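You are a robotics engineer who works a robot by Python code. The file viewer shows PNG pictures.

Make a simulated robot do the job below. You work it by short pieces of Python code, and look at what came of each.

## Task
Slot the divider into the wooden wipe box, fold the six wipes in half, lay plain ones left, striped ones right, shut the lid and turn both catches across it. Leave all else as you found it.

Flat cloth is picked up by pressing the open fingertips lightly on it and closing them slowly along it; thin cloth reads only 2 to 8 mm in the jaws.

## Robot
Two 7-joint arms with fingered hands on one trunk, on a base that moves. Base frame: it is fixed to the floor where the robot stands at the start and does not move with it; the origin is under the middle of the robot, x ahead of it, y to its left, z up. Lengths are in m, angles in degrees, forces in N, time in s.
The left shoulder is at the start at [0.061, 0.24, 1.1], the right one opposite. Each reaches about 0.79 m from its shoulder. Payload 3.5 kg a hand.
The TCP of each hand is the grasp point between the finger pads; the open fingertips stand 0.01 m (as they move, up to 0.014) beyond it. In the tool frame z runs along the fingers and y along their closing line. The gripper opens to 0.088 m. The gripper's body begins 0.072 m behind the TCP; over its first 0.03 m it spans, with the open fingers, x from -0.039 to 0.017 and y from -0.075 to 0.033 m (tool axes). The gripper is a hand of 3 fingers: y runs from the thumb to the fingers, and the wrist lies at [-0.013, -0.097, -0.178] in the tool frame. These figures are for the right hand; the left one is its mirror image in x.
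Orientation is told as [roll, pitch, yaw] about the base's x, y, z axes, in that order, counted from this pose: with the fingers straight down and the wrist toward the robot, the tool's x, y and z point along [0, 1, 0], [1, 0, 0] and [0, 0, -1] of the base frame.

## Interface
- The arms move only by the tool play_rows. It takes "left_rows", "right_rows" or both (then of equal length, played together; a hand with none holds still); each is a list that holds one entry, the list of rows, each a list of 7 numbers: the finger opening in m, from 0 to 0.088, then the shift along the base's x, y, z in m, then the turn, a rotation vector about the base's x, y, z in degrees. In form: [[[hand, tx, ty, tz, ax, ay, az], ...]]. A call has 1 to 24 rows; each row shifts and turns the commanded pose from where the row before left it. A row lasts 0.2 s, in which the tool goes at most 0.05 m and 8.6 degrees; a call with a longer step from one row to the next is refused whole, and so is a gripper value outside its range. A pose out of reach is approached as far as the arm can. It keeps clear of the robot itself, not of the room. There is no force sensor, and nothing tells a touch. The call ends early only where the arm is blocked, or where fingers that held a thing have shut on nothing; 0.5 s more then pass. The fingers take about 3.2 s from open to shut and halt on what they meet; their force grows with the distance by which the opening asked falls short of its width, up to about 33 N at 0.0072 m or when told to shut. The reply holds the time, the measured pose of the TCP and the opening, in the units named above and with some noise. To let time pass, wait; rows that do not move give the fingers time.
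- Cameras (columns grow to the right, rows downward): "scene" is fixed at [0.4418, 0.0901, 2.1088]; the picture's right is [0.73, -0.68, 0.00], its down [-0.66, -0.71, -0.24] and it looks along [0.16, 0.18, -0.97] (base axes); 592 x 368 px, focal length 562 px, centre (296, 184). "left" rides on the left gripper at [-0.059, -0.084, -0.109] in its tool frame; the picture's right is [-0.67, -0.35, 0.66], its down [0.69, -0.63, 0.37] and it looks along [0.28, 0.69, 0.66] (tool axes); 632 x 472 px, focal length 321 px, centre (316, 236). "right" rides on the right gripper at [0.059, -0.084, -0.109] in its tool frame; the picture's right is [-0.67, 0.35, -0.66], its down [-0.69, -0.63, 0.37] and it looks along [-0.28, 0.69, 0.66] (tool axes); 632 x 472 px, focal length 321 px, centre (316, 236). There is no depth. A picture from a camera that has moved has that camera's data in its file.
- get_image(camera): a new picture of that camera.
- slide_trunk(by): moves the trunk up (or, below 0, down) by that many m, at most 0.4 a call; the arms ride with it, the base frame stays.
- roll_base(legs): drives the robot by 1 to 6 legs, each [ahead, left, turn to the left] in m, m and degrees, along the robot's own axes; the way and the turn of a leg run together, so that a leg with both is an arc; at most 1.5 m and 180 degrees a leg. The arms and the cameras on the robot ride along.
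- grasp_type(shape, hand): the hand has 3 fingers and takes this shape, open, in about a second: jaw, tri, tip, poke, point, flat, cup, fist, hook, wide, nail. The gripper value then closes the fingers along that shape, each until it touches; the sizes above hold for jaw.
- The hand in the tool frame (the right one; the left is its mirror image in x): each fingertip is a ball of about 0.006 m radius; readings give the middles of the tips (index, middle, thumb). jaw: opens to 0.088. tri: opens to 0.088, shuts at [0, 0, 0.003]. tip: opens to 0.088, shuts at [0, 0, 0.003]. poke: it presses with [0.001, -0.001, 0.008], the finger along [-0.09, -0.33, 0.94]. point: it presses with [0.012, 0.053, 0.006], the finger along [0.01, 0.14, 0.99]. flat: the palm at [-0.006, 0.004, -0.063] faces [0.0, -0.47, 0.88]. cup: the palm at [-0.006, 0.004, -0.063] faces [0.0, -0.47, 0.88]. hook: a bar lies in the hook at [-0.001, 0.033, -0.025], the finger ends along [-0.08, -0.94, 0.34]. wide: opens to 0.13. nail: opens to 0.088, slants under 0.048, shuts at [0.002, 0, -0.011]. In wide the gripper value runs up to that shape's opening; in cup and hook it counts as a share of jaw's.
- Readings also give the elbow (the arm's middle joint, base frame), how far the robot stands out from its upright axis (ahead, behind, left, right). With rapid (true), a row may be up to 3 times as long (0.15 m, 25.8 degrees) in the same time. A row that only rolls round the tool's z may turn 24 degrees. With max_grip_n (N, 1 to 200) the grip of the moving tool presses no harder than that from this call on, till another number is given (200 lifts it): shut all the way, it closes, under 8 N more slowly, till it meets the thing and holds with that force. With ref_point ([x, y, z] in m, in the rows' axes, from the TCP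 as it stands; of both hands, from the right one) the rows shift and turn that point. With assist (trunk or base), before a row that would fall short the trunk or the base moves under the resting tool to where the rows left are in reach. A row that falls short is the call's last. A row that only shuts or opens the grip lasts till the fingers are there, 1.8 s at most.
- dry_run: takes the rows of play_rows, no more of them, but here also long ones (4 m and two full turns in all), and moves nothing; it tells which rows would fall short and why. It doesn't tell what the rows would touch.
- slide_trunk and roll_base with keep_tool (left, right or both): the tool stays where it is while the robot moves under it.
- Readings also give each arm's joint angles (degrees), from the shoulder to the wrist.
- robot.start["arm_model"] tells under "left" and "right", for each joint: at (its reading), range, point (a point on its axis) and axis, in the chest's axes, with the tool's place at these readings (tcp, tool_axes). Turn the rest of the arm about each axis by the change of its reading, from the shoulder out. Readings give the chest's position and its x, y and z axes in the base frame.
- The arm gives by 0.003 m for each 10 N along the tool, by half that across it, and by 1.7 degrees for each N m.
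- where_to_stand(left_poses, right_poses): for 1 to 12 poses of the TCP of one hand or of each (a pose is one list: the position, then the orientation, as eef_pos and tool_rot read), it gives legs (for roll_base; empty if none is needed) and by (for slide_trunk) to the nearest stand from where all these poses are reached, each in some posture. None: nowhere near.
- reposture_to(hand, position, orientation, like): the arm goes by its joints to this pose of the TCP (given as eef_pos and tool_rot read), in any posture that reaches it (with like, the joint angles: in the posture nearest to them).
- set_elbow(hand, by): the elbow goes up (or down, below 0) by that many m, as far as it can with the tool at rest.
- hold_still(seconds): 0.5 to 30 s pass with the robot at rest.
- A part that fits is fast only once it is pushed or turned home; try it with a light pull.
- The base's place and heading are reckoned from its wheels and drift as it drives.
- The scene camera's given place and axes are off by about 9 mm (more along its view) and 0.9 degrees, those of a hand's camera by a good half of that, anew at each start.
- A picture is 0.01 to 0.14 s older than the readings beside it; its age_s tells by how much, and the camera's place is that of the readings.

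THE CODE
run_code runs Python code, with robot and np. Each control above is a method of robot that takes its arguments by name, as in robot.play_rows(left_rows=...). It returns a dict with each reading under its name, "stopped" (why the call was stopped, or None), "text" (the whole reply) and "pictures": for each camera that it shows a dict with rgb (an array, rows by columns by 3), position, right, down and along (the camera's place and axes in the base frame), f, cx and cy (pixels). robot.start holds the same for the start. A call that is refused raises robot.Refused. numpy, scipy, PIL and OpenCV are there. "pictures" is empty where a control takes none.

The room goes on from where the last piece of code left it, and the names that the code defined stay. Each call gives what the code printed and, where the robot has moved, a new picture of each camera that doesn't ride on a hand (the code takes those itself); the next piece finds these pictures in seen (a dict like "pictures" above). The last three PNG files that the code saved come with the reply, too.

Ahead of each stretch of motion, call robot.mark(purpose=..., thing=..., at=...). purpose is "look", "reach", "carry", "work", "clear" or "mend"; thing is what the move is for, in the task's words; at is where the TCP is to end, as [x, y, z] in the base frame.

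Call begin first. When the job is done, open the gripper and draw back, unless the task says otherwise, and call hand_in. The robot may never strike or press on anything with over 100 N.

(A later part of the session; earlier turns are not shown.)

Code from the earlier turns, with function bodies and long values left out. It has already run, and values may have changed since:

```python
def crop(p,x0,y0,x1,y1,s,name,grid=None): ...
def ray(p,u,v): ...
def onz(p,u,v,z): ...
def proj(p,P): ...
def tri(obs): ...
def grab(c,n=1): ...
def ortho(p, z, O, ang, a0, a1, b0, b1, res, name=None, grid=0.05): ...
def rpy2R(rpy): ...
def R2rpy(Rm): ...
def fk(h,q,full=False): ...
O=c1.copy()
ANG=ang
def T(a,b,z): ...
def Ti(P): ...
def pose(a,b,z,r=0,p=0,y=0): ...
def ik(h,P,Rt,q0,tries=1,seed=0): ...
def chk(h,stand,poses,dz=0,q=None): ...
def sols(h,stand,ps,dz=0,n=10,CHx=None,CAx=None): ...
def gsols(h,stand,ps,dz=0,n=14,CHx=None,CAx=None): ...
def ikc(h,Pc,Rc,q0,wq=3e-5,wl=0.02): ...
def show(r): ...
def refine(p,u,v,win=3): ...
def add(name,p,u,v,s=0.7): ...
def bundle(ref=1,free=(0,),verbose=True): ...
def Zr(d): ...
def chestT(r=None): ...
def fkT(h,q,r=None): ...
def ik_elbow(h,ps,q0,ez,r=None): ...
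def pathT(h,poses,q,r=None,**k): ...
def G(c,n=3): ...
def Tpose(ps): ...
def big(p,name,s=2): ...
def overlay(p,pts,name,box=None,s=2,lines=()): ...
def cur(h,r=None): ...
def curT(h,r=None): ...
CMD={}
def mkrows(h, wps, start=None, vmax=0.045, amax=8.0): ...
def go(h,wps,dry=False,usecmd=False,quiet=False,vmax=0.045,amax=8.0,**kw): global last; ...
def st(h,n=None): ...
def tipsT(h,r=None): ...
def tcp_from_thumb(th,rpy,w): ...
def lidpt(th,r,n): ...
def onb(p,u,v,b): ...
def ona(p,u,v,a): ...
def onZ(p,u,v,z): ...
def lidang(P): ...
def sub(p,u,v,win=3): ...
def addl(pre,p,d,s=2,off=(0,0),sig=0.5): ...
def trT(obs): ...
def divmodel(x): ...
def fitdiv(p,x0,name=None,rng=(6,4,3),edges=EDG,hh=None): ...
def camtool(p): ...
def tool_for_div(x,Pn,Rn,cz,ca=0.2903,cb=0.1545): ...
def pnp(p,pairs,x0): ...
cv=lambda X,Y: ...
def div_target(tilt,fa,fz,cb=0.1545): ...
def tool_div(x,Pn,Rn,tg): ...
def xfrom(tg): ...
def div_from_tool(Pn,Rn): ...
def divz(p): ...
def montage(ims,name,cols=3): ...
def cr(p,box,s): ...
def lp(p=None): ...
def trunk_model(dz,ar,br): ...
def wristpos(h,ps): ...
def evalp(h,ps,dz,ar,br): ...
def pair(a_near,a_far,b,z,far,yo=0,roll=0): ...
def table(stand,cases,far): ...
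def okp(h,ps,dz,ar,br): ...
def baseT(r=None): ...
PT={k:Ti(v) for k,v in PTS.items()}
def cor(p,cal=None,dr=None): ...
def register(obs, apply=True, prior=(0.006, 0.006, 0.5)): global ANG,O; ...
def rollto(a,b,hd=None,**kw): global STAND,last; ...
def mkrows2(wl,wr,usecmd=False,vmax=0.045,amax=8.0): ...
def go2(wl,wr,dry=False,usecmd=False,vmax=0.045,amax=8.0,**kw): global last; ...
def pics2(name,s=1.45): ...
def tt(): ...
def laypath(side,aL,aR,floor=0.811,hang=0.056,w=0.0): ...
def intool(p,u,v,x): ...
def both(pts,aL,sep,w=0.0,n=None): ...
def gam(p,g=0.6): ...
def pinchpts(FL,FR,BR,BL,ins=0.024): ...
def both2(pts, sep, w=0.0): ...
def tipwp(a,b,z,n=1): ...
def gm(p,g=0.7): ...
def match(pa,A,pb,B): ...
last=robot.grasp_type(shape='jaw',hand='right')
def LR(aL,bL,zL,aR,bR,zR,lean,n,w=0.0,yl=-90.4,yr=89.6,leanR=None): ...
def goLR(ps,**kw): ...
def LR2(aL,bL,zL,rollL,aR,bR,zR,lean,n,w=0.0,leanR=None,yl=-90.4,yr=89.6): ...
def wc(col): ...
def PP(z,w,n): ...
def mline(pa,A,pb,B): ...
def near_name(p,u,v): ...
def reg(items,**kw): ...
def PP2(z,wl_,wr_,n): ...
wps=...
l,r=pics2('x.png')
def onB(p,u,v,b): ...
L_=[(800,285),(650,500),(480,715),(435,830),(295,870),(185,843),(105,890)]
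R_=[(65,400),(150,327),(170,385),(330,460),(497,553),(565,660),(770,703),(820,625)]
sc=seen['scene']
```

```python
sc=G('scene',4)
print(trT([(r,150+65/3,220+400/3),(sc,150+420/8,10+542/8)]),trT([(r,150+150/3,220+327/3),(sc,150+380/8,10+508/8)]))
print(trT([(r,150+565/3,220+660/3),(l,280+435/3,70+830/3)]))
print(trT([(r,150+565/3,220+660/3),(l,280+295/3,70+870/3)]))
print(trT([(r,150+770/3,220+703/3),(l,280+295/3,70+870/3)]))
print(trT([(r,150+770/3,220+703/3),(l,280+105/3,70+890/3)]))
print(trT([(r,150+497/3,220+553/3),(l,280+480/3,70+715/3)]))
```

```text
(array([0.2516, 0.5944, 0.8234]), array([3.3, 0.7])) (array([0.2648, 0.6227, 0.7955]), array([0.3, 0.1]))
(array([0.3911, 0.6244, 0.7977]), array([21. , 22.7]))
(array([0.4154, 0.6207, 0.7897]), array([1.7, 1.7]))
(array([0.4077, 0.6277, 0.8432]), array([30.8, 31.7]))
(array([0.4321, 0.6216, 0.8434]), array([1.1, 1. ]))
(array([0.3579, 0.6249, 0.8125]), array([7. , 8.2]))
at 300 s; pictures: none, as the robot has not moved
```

```python
import linecache
ks=[k for k in linecache.cache if k.startswith('code')]
ks.sort(key=lambda k:int(k[4:]))
print(len(ks),ks[-3:])
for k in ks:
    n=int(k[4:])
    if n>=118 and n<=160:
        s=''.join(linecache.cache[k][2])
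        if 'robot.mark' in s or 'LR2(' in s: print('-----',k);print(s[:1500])
```

```text
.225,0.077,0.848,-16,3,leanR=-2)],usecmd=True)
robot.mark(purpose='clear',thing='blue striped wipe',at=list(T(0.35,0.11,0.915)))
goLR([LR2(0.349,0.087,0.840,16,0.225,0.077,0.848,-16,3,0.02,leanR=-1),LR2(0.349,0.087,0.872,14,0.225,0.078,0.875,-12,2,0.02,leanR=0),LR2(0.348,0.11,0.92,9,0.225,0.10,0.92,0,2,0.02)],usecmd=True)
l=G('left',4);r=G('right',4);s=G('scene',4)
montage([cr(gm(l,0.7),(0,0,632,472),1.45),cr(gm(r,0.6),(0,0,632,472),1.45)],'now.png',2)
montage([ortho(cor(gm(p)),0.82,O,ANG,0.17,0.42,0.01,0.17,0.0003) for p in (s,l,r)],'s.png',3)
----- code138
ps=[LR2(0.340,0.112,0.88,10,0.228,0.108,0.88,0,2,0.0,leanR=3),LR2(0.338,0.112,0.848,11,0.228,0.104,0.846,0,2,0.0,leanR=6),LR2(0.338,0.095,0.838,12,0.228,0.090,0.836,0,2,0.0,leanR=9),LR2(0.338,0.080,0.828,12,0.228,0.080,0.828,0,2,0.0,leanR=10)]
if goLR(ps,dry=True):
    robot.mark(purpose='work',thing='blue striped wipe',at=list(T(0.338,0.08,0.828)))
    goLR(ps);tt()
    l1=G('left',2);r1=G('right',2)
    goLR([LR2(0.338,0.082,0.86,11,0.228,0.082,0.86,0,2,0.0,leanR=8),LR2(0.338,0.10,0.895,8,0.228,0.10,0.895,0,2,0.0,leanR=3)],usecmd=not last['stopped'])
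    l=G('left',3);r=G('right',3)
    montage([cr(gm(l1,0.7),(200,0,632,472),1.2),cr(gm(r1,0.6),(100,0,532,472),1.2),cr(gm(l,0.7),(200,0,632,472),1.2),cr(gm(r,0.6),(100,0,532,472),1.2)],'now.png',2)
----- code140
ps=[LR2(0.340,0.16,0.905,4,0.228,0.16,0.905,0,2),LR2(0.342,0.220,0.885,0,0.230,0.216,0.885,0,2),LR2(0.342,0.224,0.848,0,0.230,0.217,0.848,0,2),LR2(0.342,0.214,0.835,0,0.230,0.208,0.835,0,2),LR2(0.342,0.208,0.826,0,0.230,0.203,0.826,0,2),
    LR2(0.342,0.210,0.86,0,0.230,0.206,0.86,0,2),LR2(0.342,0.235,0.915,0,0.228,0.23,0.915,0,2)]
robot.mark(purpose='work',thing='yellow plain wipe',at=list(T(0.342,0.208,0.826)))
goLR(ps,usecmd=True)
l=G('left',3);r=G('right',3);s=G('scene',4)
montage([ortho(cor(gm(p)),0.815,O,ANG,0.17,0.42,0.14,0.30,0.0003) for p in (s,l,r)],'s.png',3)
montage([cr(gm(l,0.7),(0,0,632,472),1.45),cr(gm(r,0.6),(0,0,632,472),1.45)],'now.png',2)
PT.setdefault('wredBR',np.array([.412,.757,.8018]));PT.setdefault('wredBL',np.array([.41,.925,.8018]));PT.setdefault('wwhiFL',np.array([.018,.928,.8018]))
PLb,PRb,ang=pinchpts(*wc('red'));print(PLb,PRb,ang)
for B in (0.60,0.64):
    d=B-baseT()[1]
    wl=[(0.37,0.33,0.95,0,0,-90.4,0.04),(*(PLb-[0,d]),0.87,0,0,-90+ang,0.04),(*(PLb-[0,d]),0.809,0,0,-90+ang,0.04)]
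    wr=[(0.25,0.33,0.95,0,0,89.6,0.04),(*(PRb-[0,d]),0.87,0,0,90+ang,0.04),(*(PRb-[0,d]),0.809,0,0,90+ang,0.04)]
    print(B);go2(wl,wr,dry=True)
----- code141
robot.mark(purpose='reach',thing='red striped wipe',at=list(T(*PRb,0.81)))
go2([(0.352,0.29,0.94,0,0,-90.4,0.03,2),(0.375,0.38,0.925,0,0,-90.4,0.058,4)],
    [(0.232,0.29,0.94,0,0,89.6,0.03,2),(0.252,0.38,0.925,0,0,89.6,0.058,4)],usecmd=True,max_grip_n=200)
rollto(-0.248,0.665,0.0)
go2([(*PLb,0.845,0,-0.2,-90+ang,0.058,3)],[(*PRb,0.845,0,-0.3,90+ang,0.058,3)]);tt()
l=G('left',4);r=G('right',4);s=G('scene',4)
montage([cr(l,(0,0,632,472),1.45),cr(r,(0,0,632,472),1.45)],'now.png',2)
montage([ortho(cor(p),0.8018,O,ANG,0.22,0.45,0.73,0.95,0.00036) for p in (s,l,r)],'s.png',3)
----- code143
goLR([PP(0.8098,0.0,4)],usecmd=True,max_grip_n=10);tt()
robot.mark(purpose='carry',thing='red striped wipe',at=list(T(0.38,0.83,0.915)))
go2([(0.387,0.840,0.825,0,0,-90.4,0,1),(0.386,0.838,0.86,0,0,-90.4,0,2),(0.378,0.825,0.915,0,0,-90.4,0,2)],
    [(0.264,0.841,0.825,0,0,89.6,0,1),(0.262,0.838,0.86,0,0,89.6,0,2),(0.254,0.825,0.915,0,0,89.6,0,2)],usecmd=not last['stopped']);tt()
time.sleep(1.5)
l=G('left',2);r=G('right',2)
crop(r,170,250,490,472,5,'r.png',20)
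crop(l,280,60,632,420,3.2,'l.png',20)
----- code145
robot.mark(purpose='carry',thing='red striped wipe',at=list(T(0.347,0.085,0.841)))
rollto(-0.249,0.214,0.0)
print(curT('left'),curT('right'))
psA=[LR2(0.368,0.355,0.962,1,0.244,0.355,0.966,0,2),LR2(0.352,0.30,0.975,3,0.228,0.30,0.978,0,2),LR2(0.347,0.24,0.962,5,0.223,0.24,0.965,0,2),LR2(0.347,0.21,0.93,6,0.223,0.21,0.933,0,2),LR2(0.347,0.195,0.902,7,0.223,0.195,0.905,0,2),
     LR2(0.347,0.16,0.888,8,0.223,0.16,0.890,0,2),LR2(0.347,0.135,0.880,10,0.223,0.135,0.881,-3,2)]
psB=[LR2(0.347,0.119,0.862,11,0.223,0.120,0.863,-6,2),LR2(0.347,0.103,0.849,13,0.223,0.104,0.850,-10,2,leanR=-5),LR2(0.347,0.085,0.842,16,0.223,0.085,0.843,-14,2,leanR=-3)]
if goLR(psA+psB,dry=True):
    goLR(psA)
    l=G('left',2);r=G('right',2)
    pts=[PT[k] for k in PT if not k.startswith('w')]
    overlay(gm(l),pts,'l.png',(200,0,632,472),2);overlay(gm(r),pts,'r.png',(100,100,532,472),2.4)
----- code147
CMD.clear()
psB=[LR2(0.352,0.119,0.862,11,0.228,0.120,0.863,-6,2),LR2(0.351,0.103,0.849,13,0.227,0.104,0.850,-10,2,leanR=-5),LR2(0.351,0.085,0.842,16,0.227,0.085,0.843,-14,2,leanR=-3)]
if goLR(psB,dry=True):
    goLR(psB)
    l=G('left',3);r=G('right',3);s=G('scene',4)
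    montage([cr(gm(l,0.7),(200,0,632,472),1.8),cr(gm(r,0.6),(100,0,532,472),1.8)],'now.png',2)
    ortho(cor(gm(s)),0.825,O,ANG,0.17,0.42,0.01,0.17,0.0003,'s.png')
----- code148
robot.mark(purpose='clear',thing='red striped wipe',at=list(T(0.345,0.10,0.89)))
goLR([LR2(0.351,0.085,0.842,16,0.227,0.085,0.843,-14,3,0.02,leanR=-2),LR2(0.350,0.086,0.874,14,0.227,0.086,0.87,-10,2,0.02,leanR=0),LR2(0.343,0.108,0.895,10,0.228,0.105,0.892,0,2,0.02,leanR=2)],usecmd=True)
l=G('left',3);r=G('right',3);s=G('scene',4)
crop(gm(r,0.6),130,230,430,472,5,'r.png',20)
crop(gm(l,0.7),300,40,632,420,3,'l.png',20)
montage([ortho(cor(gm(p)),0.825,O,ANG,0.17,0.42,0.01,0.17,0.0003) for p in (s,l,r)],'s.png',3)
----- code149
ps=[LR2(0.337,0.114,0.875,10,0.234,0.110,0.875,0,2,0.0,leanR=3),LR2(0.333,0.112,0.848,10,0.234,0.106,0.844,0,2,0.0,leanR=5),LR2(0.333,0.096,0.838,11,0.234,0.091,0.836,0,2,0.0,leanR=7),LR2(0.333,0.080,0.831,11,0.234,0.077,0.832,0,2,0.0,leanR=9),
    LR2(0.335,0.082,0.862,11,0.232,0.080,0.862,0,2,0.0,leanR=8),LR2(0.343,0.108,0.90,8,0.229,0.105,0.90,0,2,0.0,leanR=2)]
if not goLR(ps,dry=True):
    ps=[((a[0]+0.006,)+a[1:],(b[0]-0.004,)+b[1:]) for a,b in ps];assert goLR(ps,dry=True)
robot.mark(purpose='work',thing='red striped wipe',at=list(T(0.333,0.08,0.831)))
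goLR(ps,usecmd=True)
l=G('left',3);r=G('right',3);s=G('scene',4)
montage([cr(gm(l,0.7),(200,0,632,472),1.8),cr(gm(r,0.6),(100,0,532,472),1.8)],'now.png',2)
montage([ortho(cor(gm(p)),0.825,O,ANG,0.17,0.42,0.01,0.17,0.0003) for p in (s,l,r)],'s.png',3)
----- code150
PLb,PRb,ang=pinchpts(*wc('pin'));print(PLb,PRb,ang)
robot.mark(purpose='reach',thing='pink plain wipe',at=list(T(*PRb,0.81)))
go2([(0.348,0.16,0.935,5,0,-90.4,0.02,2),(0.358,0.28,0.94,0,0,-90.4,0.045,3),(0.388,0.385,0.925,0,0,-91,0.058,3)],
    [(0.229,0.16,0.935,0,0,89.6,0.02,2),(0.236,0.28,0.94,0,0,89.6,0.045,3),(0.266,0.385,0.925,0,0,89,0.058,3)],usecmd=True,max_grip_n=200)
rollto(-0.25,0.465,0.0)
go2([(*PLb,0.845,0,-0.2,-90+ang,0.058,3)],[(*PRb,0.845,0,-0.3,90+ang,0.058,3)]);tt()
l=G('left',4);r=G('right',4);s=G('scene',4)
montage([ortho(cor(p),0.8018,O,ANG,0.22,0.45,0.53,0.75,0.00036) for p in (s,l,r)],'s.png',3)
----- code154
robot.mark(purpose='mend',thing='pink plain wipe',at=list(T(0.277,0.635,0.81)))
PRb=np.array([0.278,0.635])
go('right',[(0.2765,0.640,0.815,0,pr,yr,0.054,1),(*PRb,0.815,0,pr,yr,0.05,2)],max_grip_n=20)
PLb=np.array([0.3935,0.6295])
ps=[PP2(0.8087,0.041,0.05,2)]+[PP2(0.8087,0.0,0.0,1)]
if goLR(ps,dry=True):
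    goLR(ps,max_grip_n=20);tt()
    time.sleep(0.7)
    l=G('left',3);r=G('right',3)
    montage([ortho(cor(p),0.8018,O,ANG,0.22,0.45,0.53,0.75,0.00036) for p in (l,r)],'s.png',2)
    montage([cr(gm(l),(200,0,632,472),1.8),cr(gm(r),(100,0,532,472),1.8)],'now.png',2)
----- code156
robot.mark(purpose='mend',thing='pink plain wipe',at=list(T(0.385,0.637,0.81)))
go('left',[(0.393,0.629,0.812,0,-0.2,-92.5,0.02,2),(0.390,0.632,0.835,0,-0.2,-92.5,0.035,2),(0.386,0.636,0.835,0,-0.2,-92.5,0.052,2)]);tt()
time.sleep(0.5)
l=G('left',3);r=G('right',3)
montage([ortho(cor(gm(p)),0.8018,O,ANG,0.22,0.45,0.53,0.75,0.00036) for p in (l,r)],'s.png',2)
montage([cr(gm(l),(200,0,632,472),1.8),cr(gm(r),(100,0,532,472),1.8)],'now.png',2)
at 300 s; pictures: none, as the robot has not moved
```

```python
robot.mark(purpose='carry',thing='pink plain wipe',at=list(T(0.341,0.225,0.842)))
go2([(0.372,0.612,0.935,0,0,-90.4,0,3)],[(0.262,0.612,0.935,0,0,89.6,0,3)]);tt()
rollto(-0.251,0.235,0.0)
print(curT('left'),curT('right'))
l=G('left',2);r=G('right',2)
pts=[PT[k] for k in PT if not k.startswith('w')]
overlay(gm(l),pts,'l.png',(0,0,632,472),1.8);overlay(gm(r),pts,'r.png',(0,0,632,472),1.8)
```

```text
left rows 3 t 300.7 stop None pose [  0.3715   0.6111   0.9361   0.1      0.2    -90.1857] w 0.0 q [77.8, 37.7, -34.1, 55.9, 127.4, -108.5, -27.5] elbow [0.114 0.795 1.055] chest z 1.111
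right rows 3 t 300.7 stop None pose [ 0.2618  0.6112  0.9354 -0.2     0.2    89.2143] w 0.0038 q [98.8, 19.7, -72.0, 68.4, 120.5, -65.8, -7.1] elbow [0.136 0.258 1.116] chest z 1.111
  tips left [[0.3666, 0.6069, 0.932], [0.3821, 0.6114, 0.9321], [0.3713, 0.6154, 0.9315]]
  tips right [[0.2584, 0.6172, 0.9337], [0.2677, 0.6144, 0.931], [0.2592, 0.6037, 0.9337]]
base [-0.246   0.2456  0.3143] None 302.6
[  0.3773   0.3995   0.935    0.       0.     -90.0857] [ 0.2671  0.3996  0.9354 -0.2     0.3    89.8143]
at 303 s; pictures: scene, l.png, r.png
```

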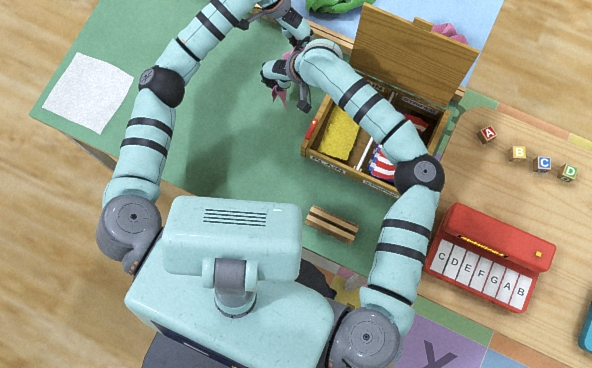

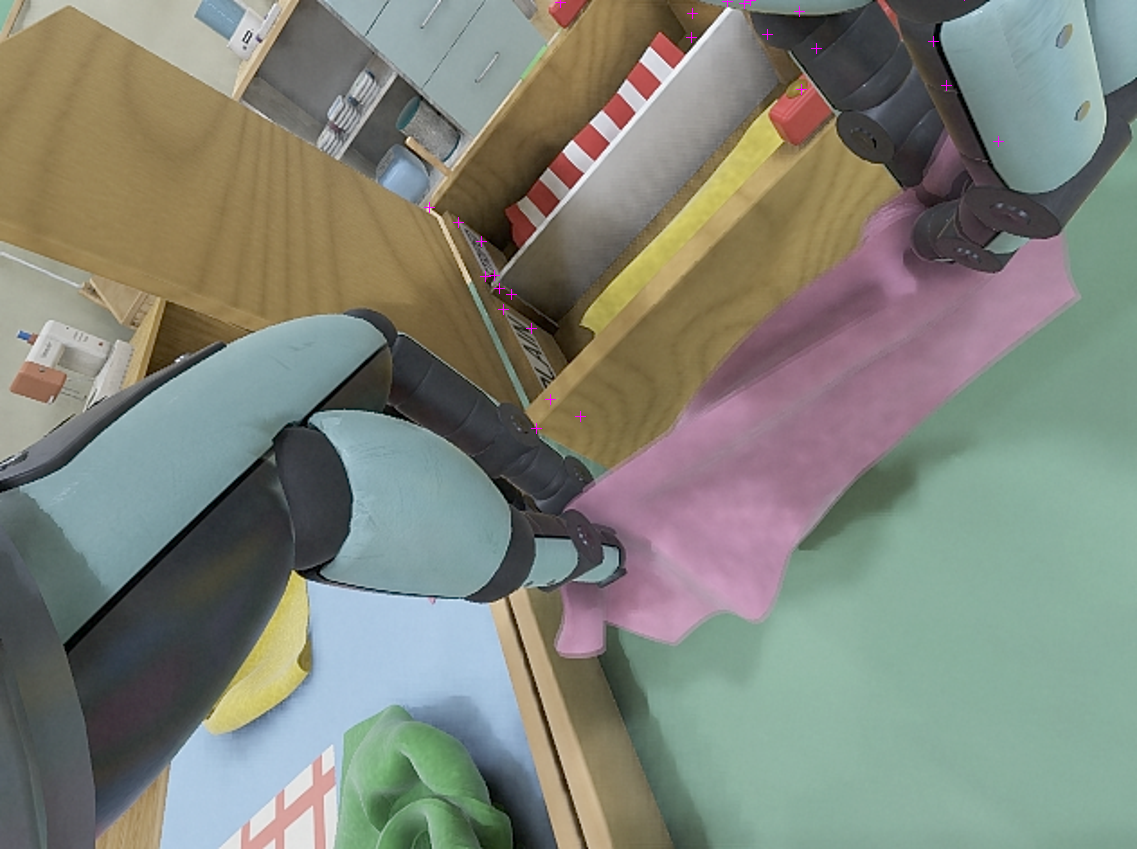

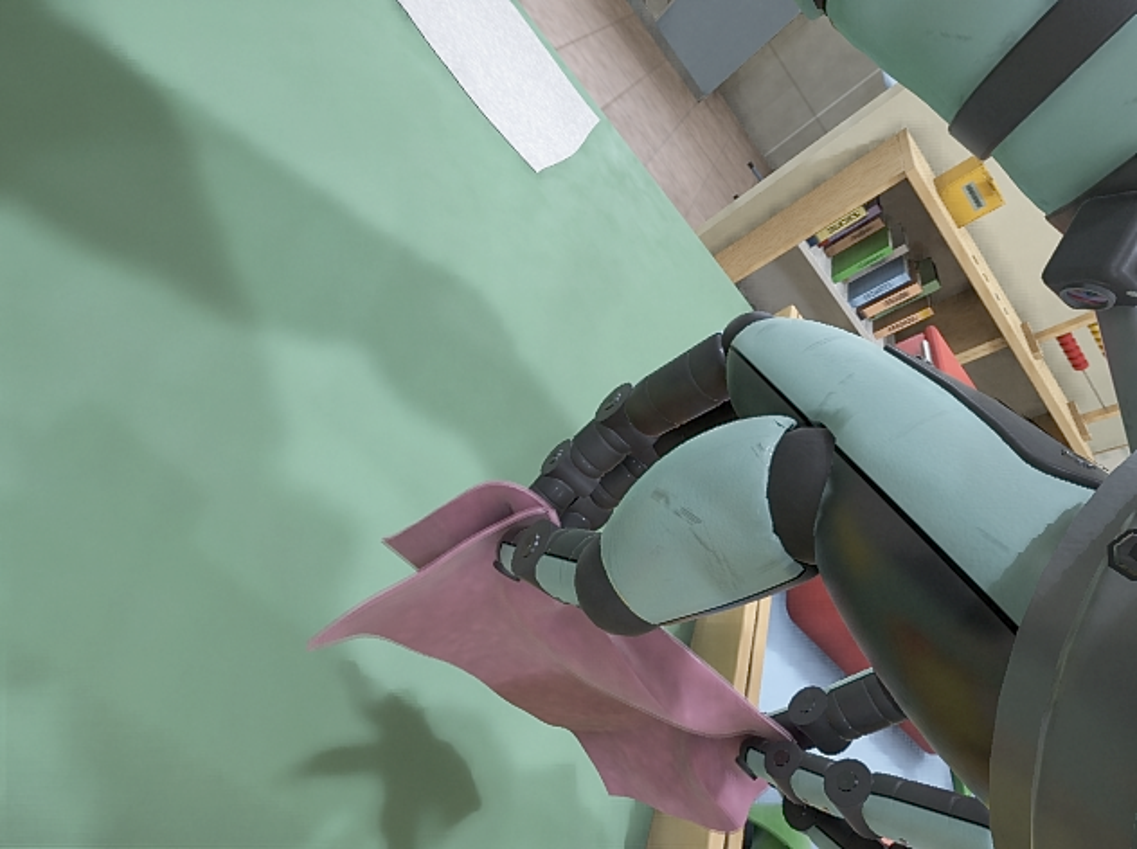

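```python
sc=G('scene',4)
crop(gm(sc,0.8),240,30,340,130,8,'c.png',10)
crop(gm(l,0.8),280,70,620,400,3,'a.png',20)
crop(gm(r,0.8),150,220,470,472,3,'b.png',20)
```

```text
at 303 s; pictures: c.png, a.png, b.png
```

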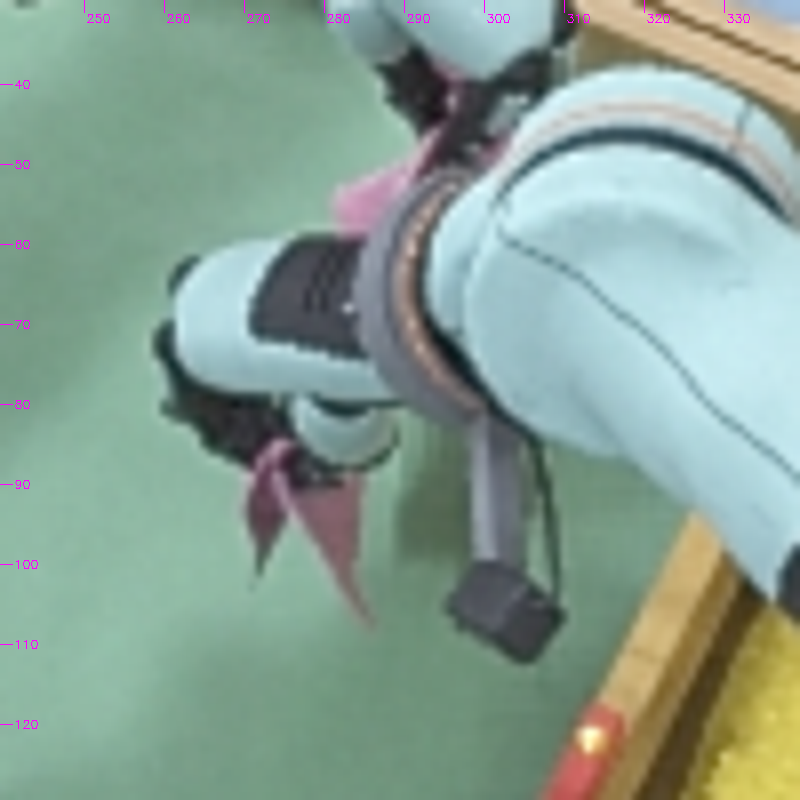

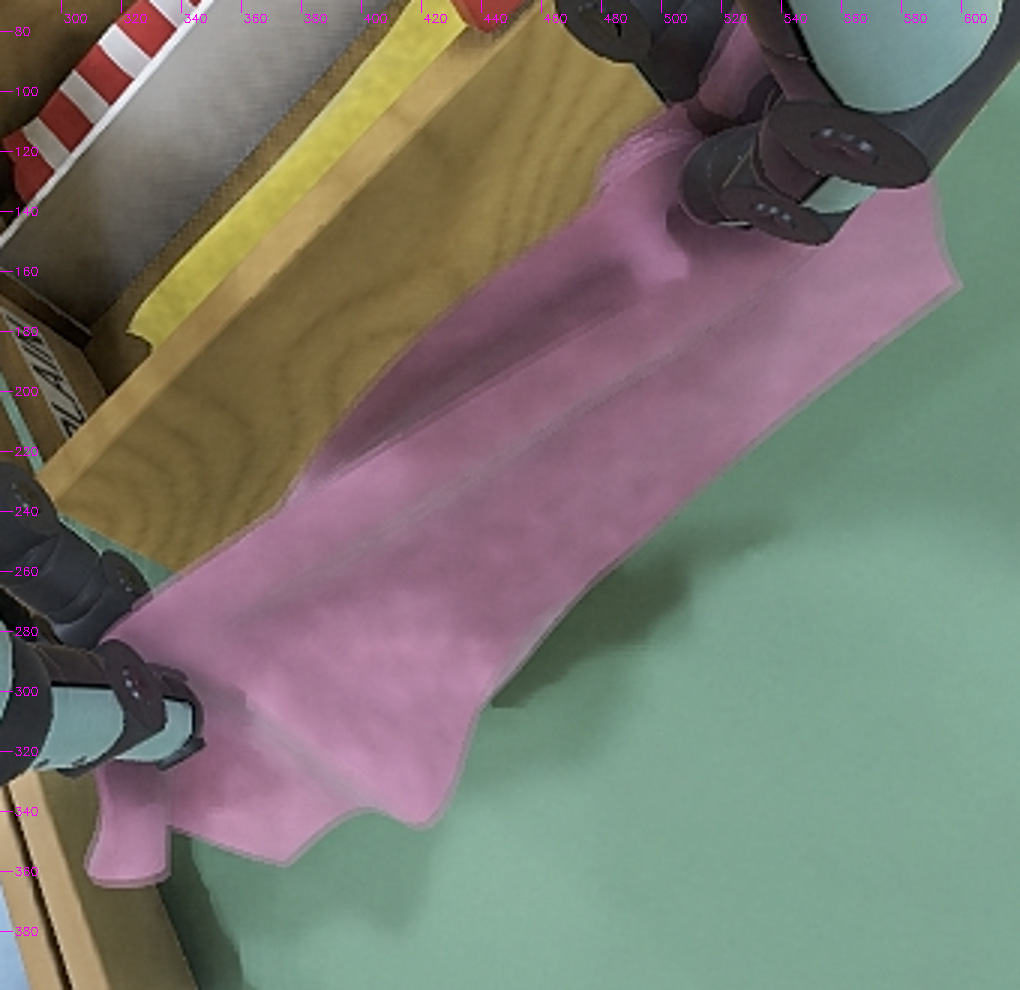

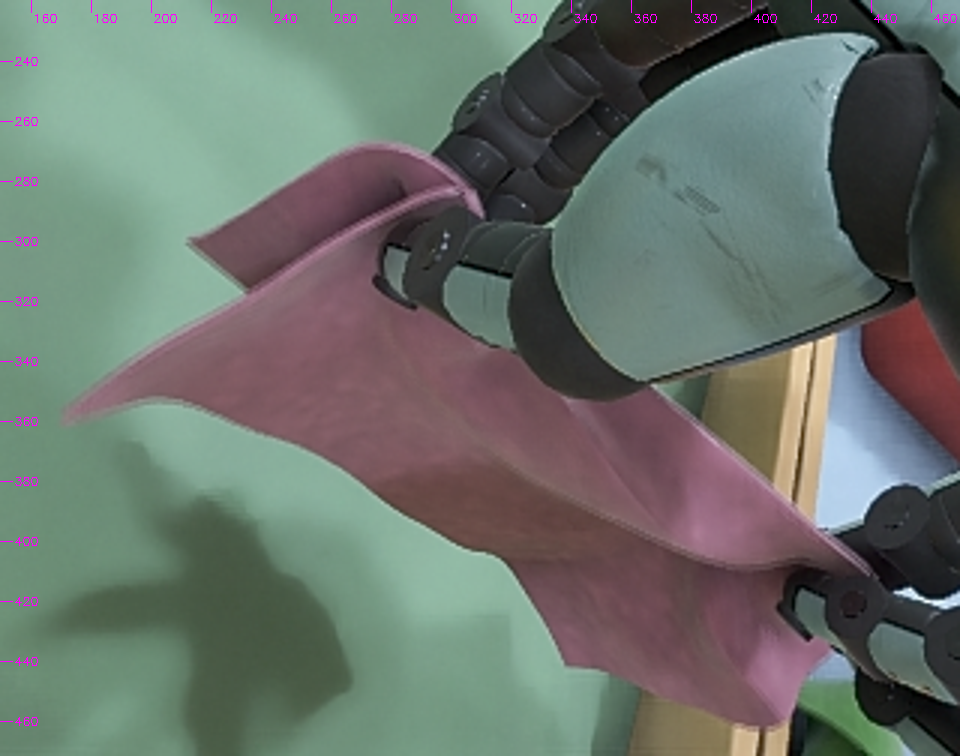

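```python
print('nL',trT([(l,599.5,165),(r,212,300)]),trT([(l,599.5,165),(r,212,300),(sc,271.5,102)]))
print('nR',trT([(r,170,360),(sc,286,108)]))
print('f',trT([(l,375,358),(r,338,441)]),trT([(l,422,345),(sc,281.5,54)]),trT([(l,422,345),(r,338,441)]))
print('f2',trT([(l,310,364),(r,407,463)]))
for pt in [(520,226),(470,272),(442,303),(422,345),(400,339),(375,358),(336,345)]:
    print(pt,[np.round(onB(l,*pt,b)[[0,2]],3) for b in (0.40,0.41,0.42,0.43)])
for pt in [(170,360),(203,352),(260,376),(316,405),(338,441),(407,463)]:
    print(pt,[np.round(onB(r,*pt,b)[[0,2]],3) for b in (0.37,0.38,0.39,0.40)])
```

```text
nL (array([0.2483, 0.4005, 0.8688]), array([3.5, 2.1])) (array([0.2487, 0.4016, 0.8698]), array([2.8, 3.7, 0.8]))
nR (array([0.2577, 0.3694, 0.8427]), array([4.3, 1. ]))
f (array([0.4131, 0.3925, 0.8311]), array([3.9, 3.8])) (array([0.3601, 0.428 , 0.8968]), array([3.5, 0.7])) (array([0.3895, 0.3962, 0.8378]), array([20.5, 19.1]))
f2 (array([0.4333, 0.3905, 0.8825]), array([2.1, 2.3]))
(520, 226) [array([0.291, 0.869]), array([0.294, 0.891]), array([0.297, 0.912]), array([0.301, 0.934])]
(470, 272) [array([0.325, 0.864]), array([0.324, 0.886]), array([0.323, 0.908]), array([0.322, 0.931])]
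(442, 303) [array([0.349, 0.855]), array([0.345, 0.878]), array([0.342, 0.902]), array([0.338, 0.925])]
(422, 345) [array([0.384, 0.822]), array([0.376, 0.849]), array([0.368, 0.876]), array([0.36 , 0.904])]
(400, 339) [array([0.385, 0.852]), array([0.377, 0.876]), array([0.368, 0.899]), array([0.36 , 0.923])]
(375, 358) [array([0.406, 0.853]), array([0.395, 0.877]), array([0.384, 0.9  ]), array([0.374, 0.924])]
(336, 345) [array([0.403, 0.898]), array([0.392, 0.916]), array([0.382, 0.934]), array([0.372, 0.952])]
(170, 360) [array([0.258, 0.834]), array([0.267, 0.798]), array([0.275, 0.761]), array([0.284, 0.725])]
(203, 352) [array([0.26 , 0.878]), array([0.268, 0.849]), array([0.277, 0.82 ]), array([0.286, 0.791])]
(260, 376) [array([0.286, 0.898]), array([0.299, 0.873]), array([0.312, 0.847]), array([0.325, 0.822])]
(316, 405) [array([0.314, 0.912]), array([0.332, 0.889]), array([0.35 , 0.866]), array([0.368, 0.843])]
(338, 441) [array([0.353, 0.892]), array([0.378, 0.866]), array([0.402, 0.839]), array([0.427, 0.813])]
(407, 463) [array([0.374, 0.926]), array([0.402, 0.905]), array([0.429, 0.884]), array([0.457, 0.863])]
at 303 s; pictures: none, as the robot has not moved
```

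```python
def ray(p,u,v):
    q=cor(p);d=q['along']+q['right']*(u-q['cx'])/q['f']+q['down']*(v-q['cy'])/q['f']
    P0=Ti(q['position']);D=Ti(q['position']+d)-P0;return P0,D/np.linalg.norm(D)
def onz(p,u,v,z):
    P0,D=ray(p,u,v);return P0+D*(z-P0[2])/D[2]
def closest(P0,D,P1,E):
    t=np.linalg.lstsq(np.c_[D,-E],P1-P0,rcond=None)[0];A=P0+D*t[0];B=P1+E*t[1];return (A+B)/2,np.linalg.norm(A-B)
sL=onz(r,190,366,0.80);sR=onz(r,163,429,0.80);cL=np.array([0.2485,0.401,0.869]);E=cL-sL;E/=np.linalg.norm(E)
print(sL,sR,E,closest(*ray(r,170,360),sR,E))
crop(gm(r,1.2),130,330,330,472,5,'b.png',20)
```

```text
[0.2808 0.3837 0.8   ] [0.2892 0.3439 0.8   ] [-0.4133  0.2211  0.8833] (array([0.2523, 0.361 , 0.8721]), np.float64(0.006346350831390555))
at 303 s; pictures: b.png
```

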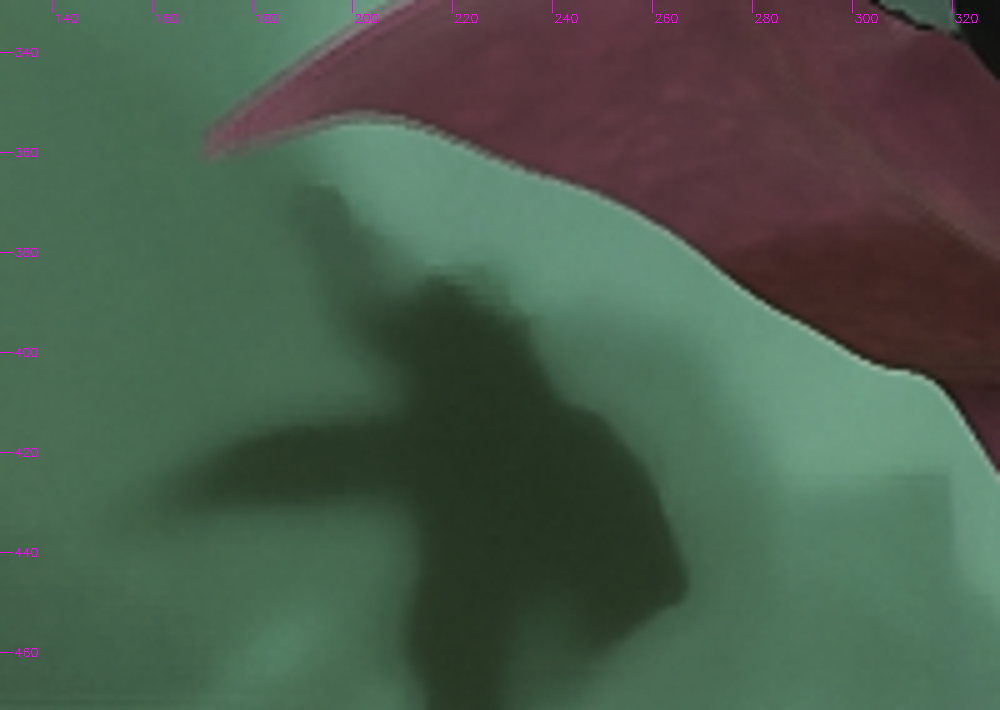

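```python
psA=[LR2(0.366,0.36,0.965,1,0.256,0.36,0.968,0,2),LR2(0.348,0.31,0.978,2,0.238,0.31,0.980,0,2),LR2(0.341,0.22,0.972,5,0.231,0.22,0.972,0,2),LR2(0.341,0.135,0.955,8,0.231,0.135,0.955,0,2),LR2(0.341,0.108,0.938,9,0.231,0.112,0.940,0,2),
     LR2(0.341,0.118,0.916,9,0.231,0.120,0.921,0,2),LR2(0.341,0.15,0.897,8,0.231,0.15,0.902,2,2),LR2(0.341,0.174,0.884,6,0.231,0.174,0.887,5,2)]
psB=[LR2(0.341,0.19,0.865,5,0.231,0.19,0.866,8,2,leanR=6),LR2(0.341,0.206,0.851,4,0.231,0.207,0.852,10,2,leanR=7),LR2(0.341,0.225,0.843,3,0.231,0.227,0.843,12,2,leanR=8)]
if goLR(psA+psB,dry=True):
    goLR(psA)
    l=G('left',2);r=G('right',2)
    overlay(gm(l),pts,'l.png',(200,0,632,472),2);overlay(gm(r),pts,'r.png',(100,100,532,472),2.4)
```

```text
23 ['every row is in reach']
left rows 17 t 307.7 stop None pose [  0.3411   0.1704   0.8844   5.9     -4.8    -90.2857] w 0.0 q [76.8, 16.3, -40.7, 61.4, 101.9, -81.4, -23.6] elbow [0.122 0.473 1.01 ] chest z 1.1111
right rows 17 t 307.7 stop None pose [ 0.2311  0.1701  0.887   0.      4.7    89.3143] w 0.0038 q [82.3, 56.2, -70.2, 103.9, 118.9, -66.7, -11.3] elbow [ 0.092 -0.157  1.098] chest z 1.1111
at 308 s; pictures: scene, l.png, r.png
```

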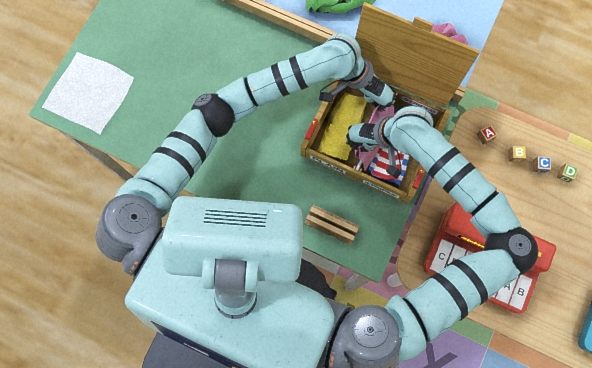

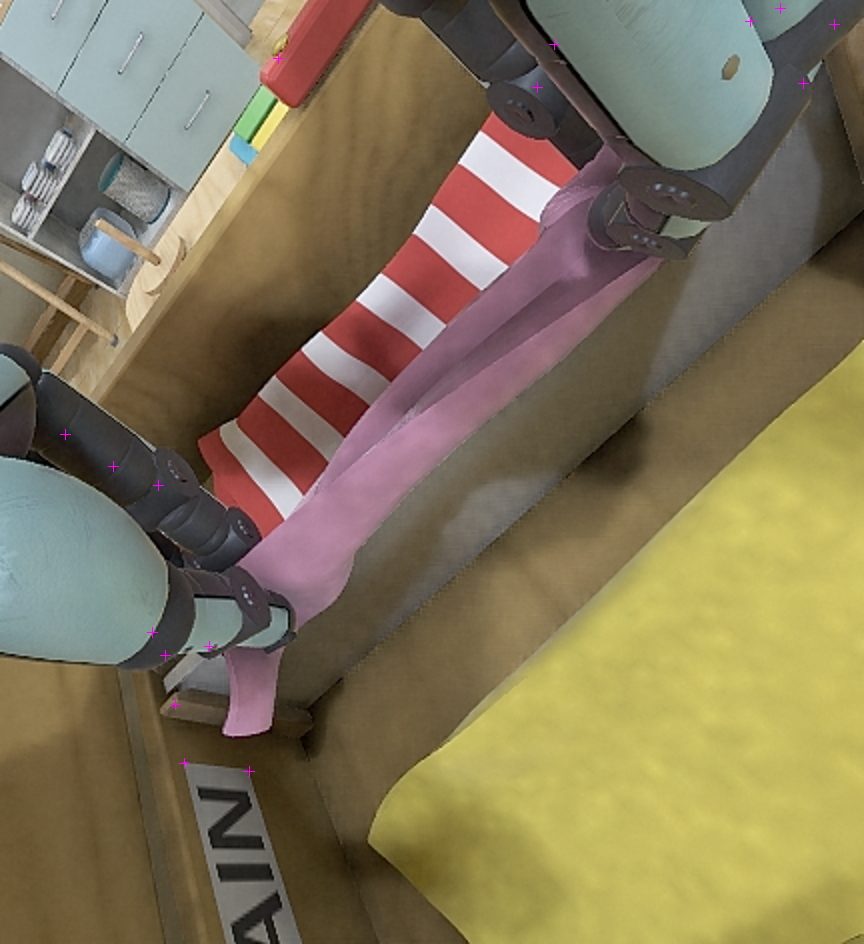

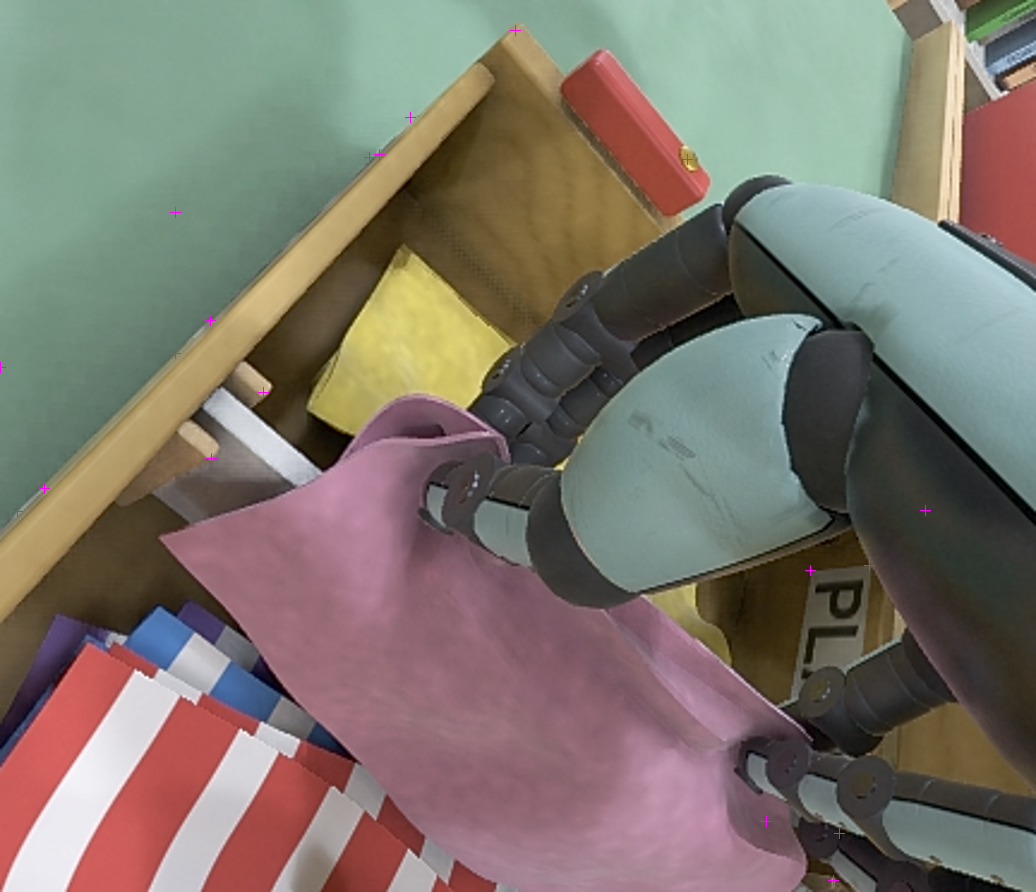

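```python
CMD.clear()
goLR(psB)
l=G('left',3);r=G('right',3);s=G('scene',4)
montage([cr(gm(l,0.7),(200,0,632,472),1.8),cr(gm(r,0.6),(100,0,532,472),1.8)],'now.png',2)
montage([ortho(cor(gm(p)),0.825,O,ANG,0.17,0.42,0.14,0.30,0.0003) for p in (s,l,r)],'s.png',3)
```

```text
left rows 6 t 309.4 stop None pose [  0.3408   0.2259   0.8425   3.1    -12.1    -90.1857] w 0.0 q [66.6, 21.0, -35.1, 63.3, 108.0, -80.6, -34.6] elbow [0.102 0.515 0.969] chest z 1.1111
right rows 6 t 309.4 stop None pose [ 0.2307  0.2281  0.8437  0.      7.9    89.8143] w 0.0038 q [83.5, 43.8, -74.9, 97.2, 110.2, -65.3, -5.3] elbow [ 0.118 -0.101  1.075] chest z 1.1111
at 309 s; pictures: scene, now.png, s.png
```

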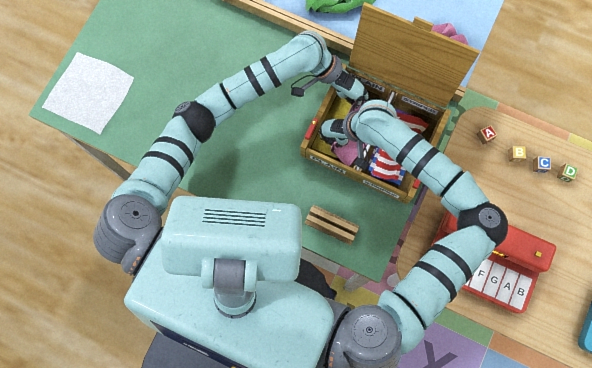

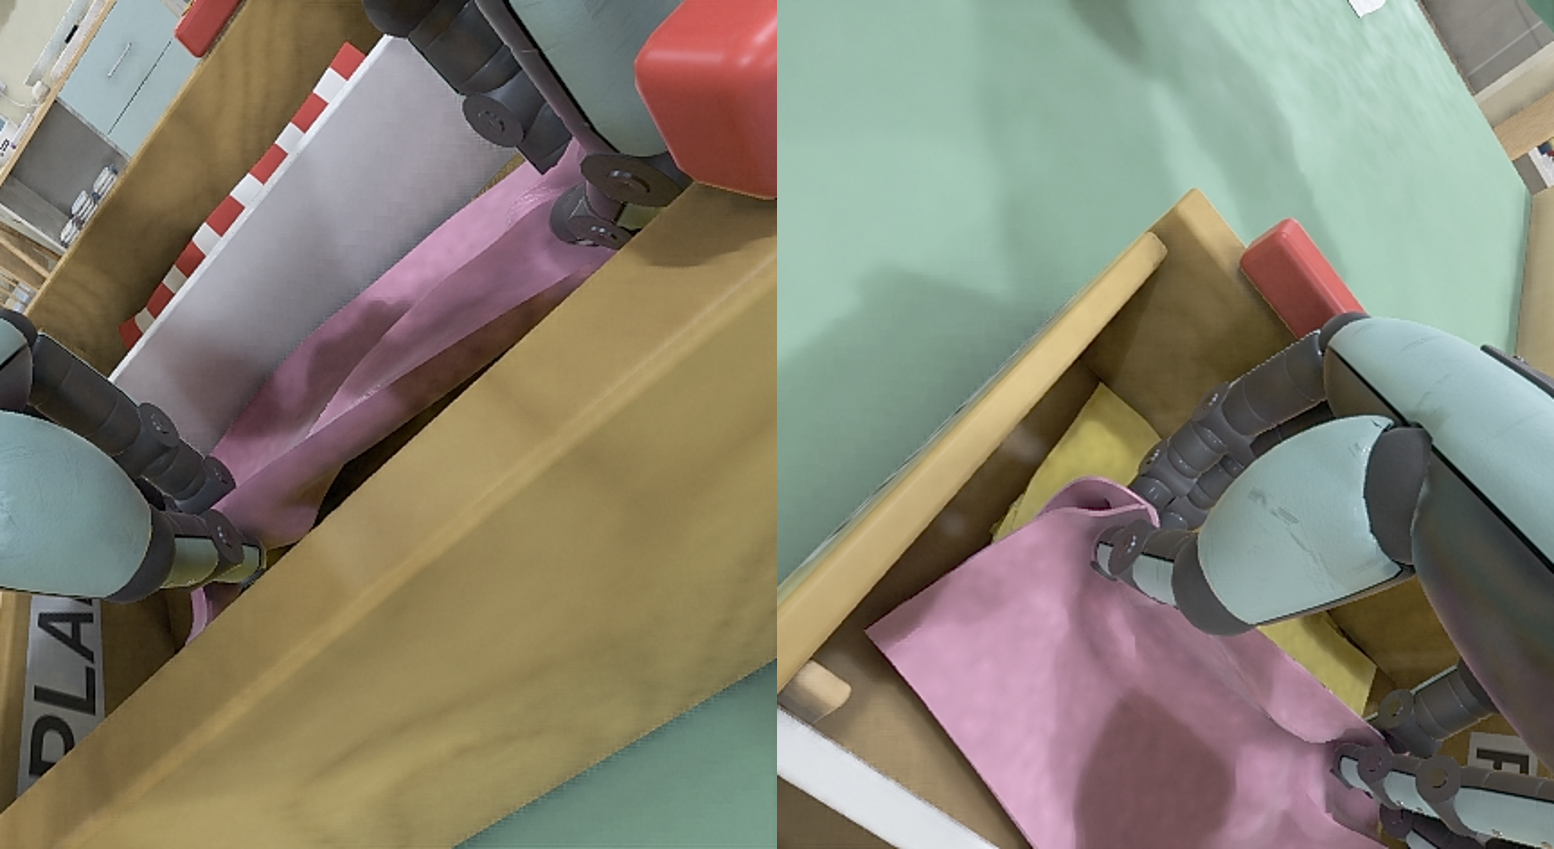

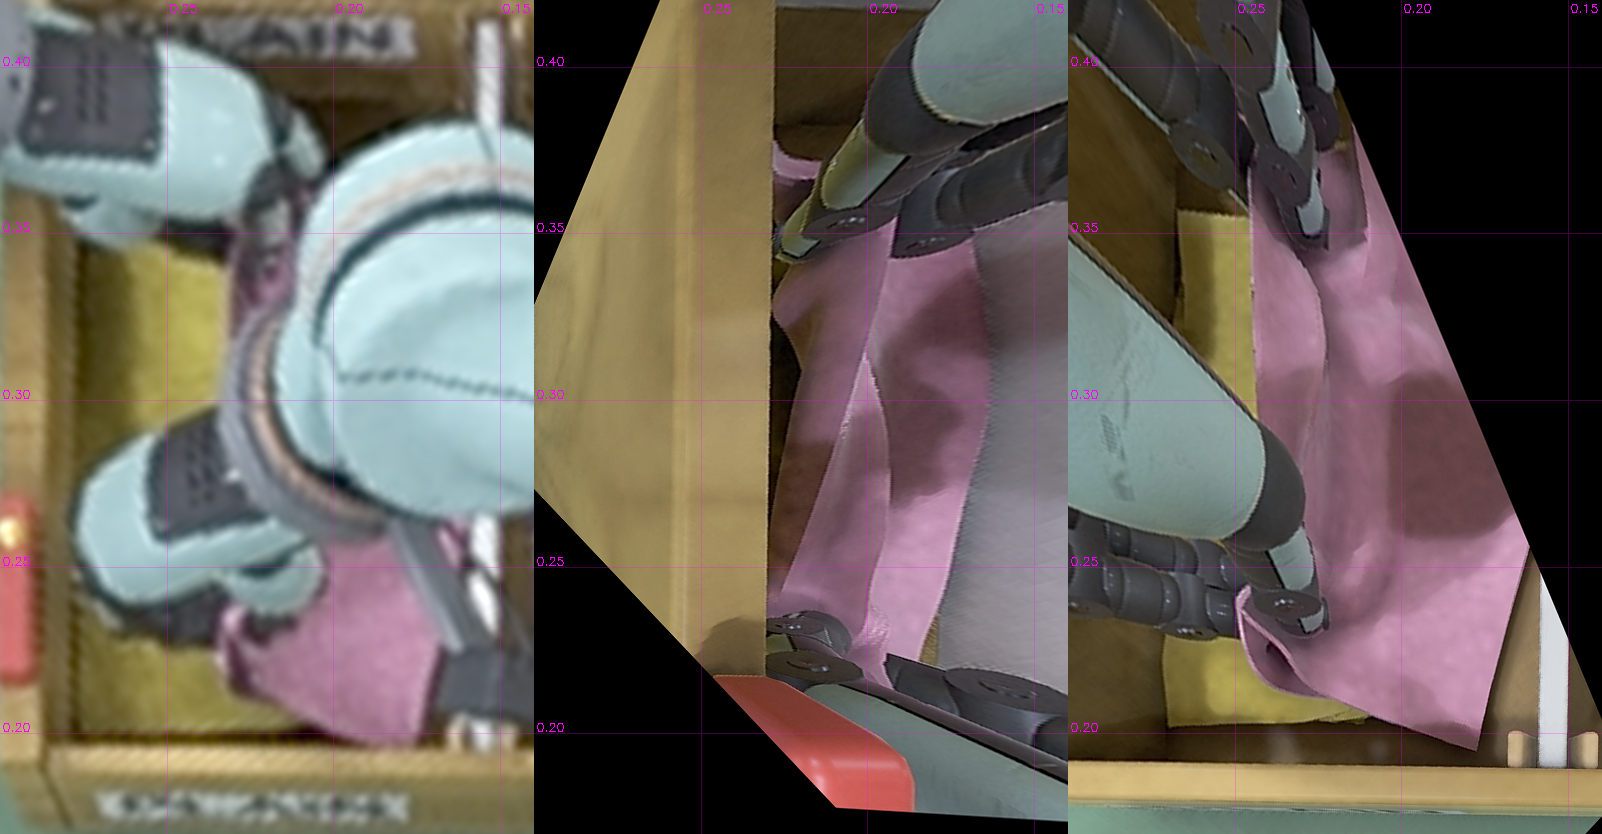

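```python
robot.mark(purpose='clear',thing='pink plain wipe',at=list(T(0.338,0.205,0.892)))
goLR([LR2(0.341,0.225,0.843,3,0.231,0.227,0.843,12,3,0.018,leanR=6),LR2(0.341,0.224,0.872,3,0.231,0.224,0.872,9,2,0.018,leanR=3),LR2(0.340,0.205,0.895,3,0.230,0.205,0.895,0,2,0.018,leanR=0)],usecmd=True)
l=G('left',3);r=G('right',3);s=G('scene',4)
montage([cr(gm(l,0.7),(200,0,632,472),1.8),cr(gm(r,0.6),(100,0,532,472),1.8)],'now.png',2)
montage([ortho(cor(gm(p)),0.825,O,ANG,0.17,0.42,0.14,0.30,0.0003) for p in (s,l,r)],'s.png',3)
```

```text
left rows 7 t 311.3 stop None pose [  0.3398   0.2056   0.8952   3.2      0.1    -90.3857] w 0.0194 q [78.5, 20.2, -41.7, 62.5, 107.2, -89.2, -19.2] elbow [0.127 0.489 1.024] chest z 1.1111
right rows 7 t 311.3 stop None pose [ 0.2301  0.2051  0.8958 -0.2    -0.1    89.8143] w 0.0178 q [81.5, 52.5, -67.8, 102.9, 117.7, -64.0, -11.0] elbow [ 0.099 -0.143  1.088] chest z 1.1111
at 311 s; pictures: scene, now.png, s.png
```

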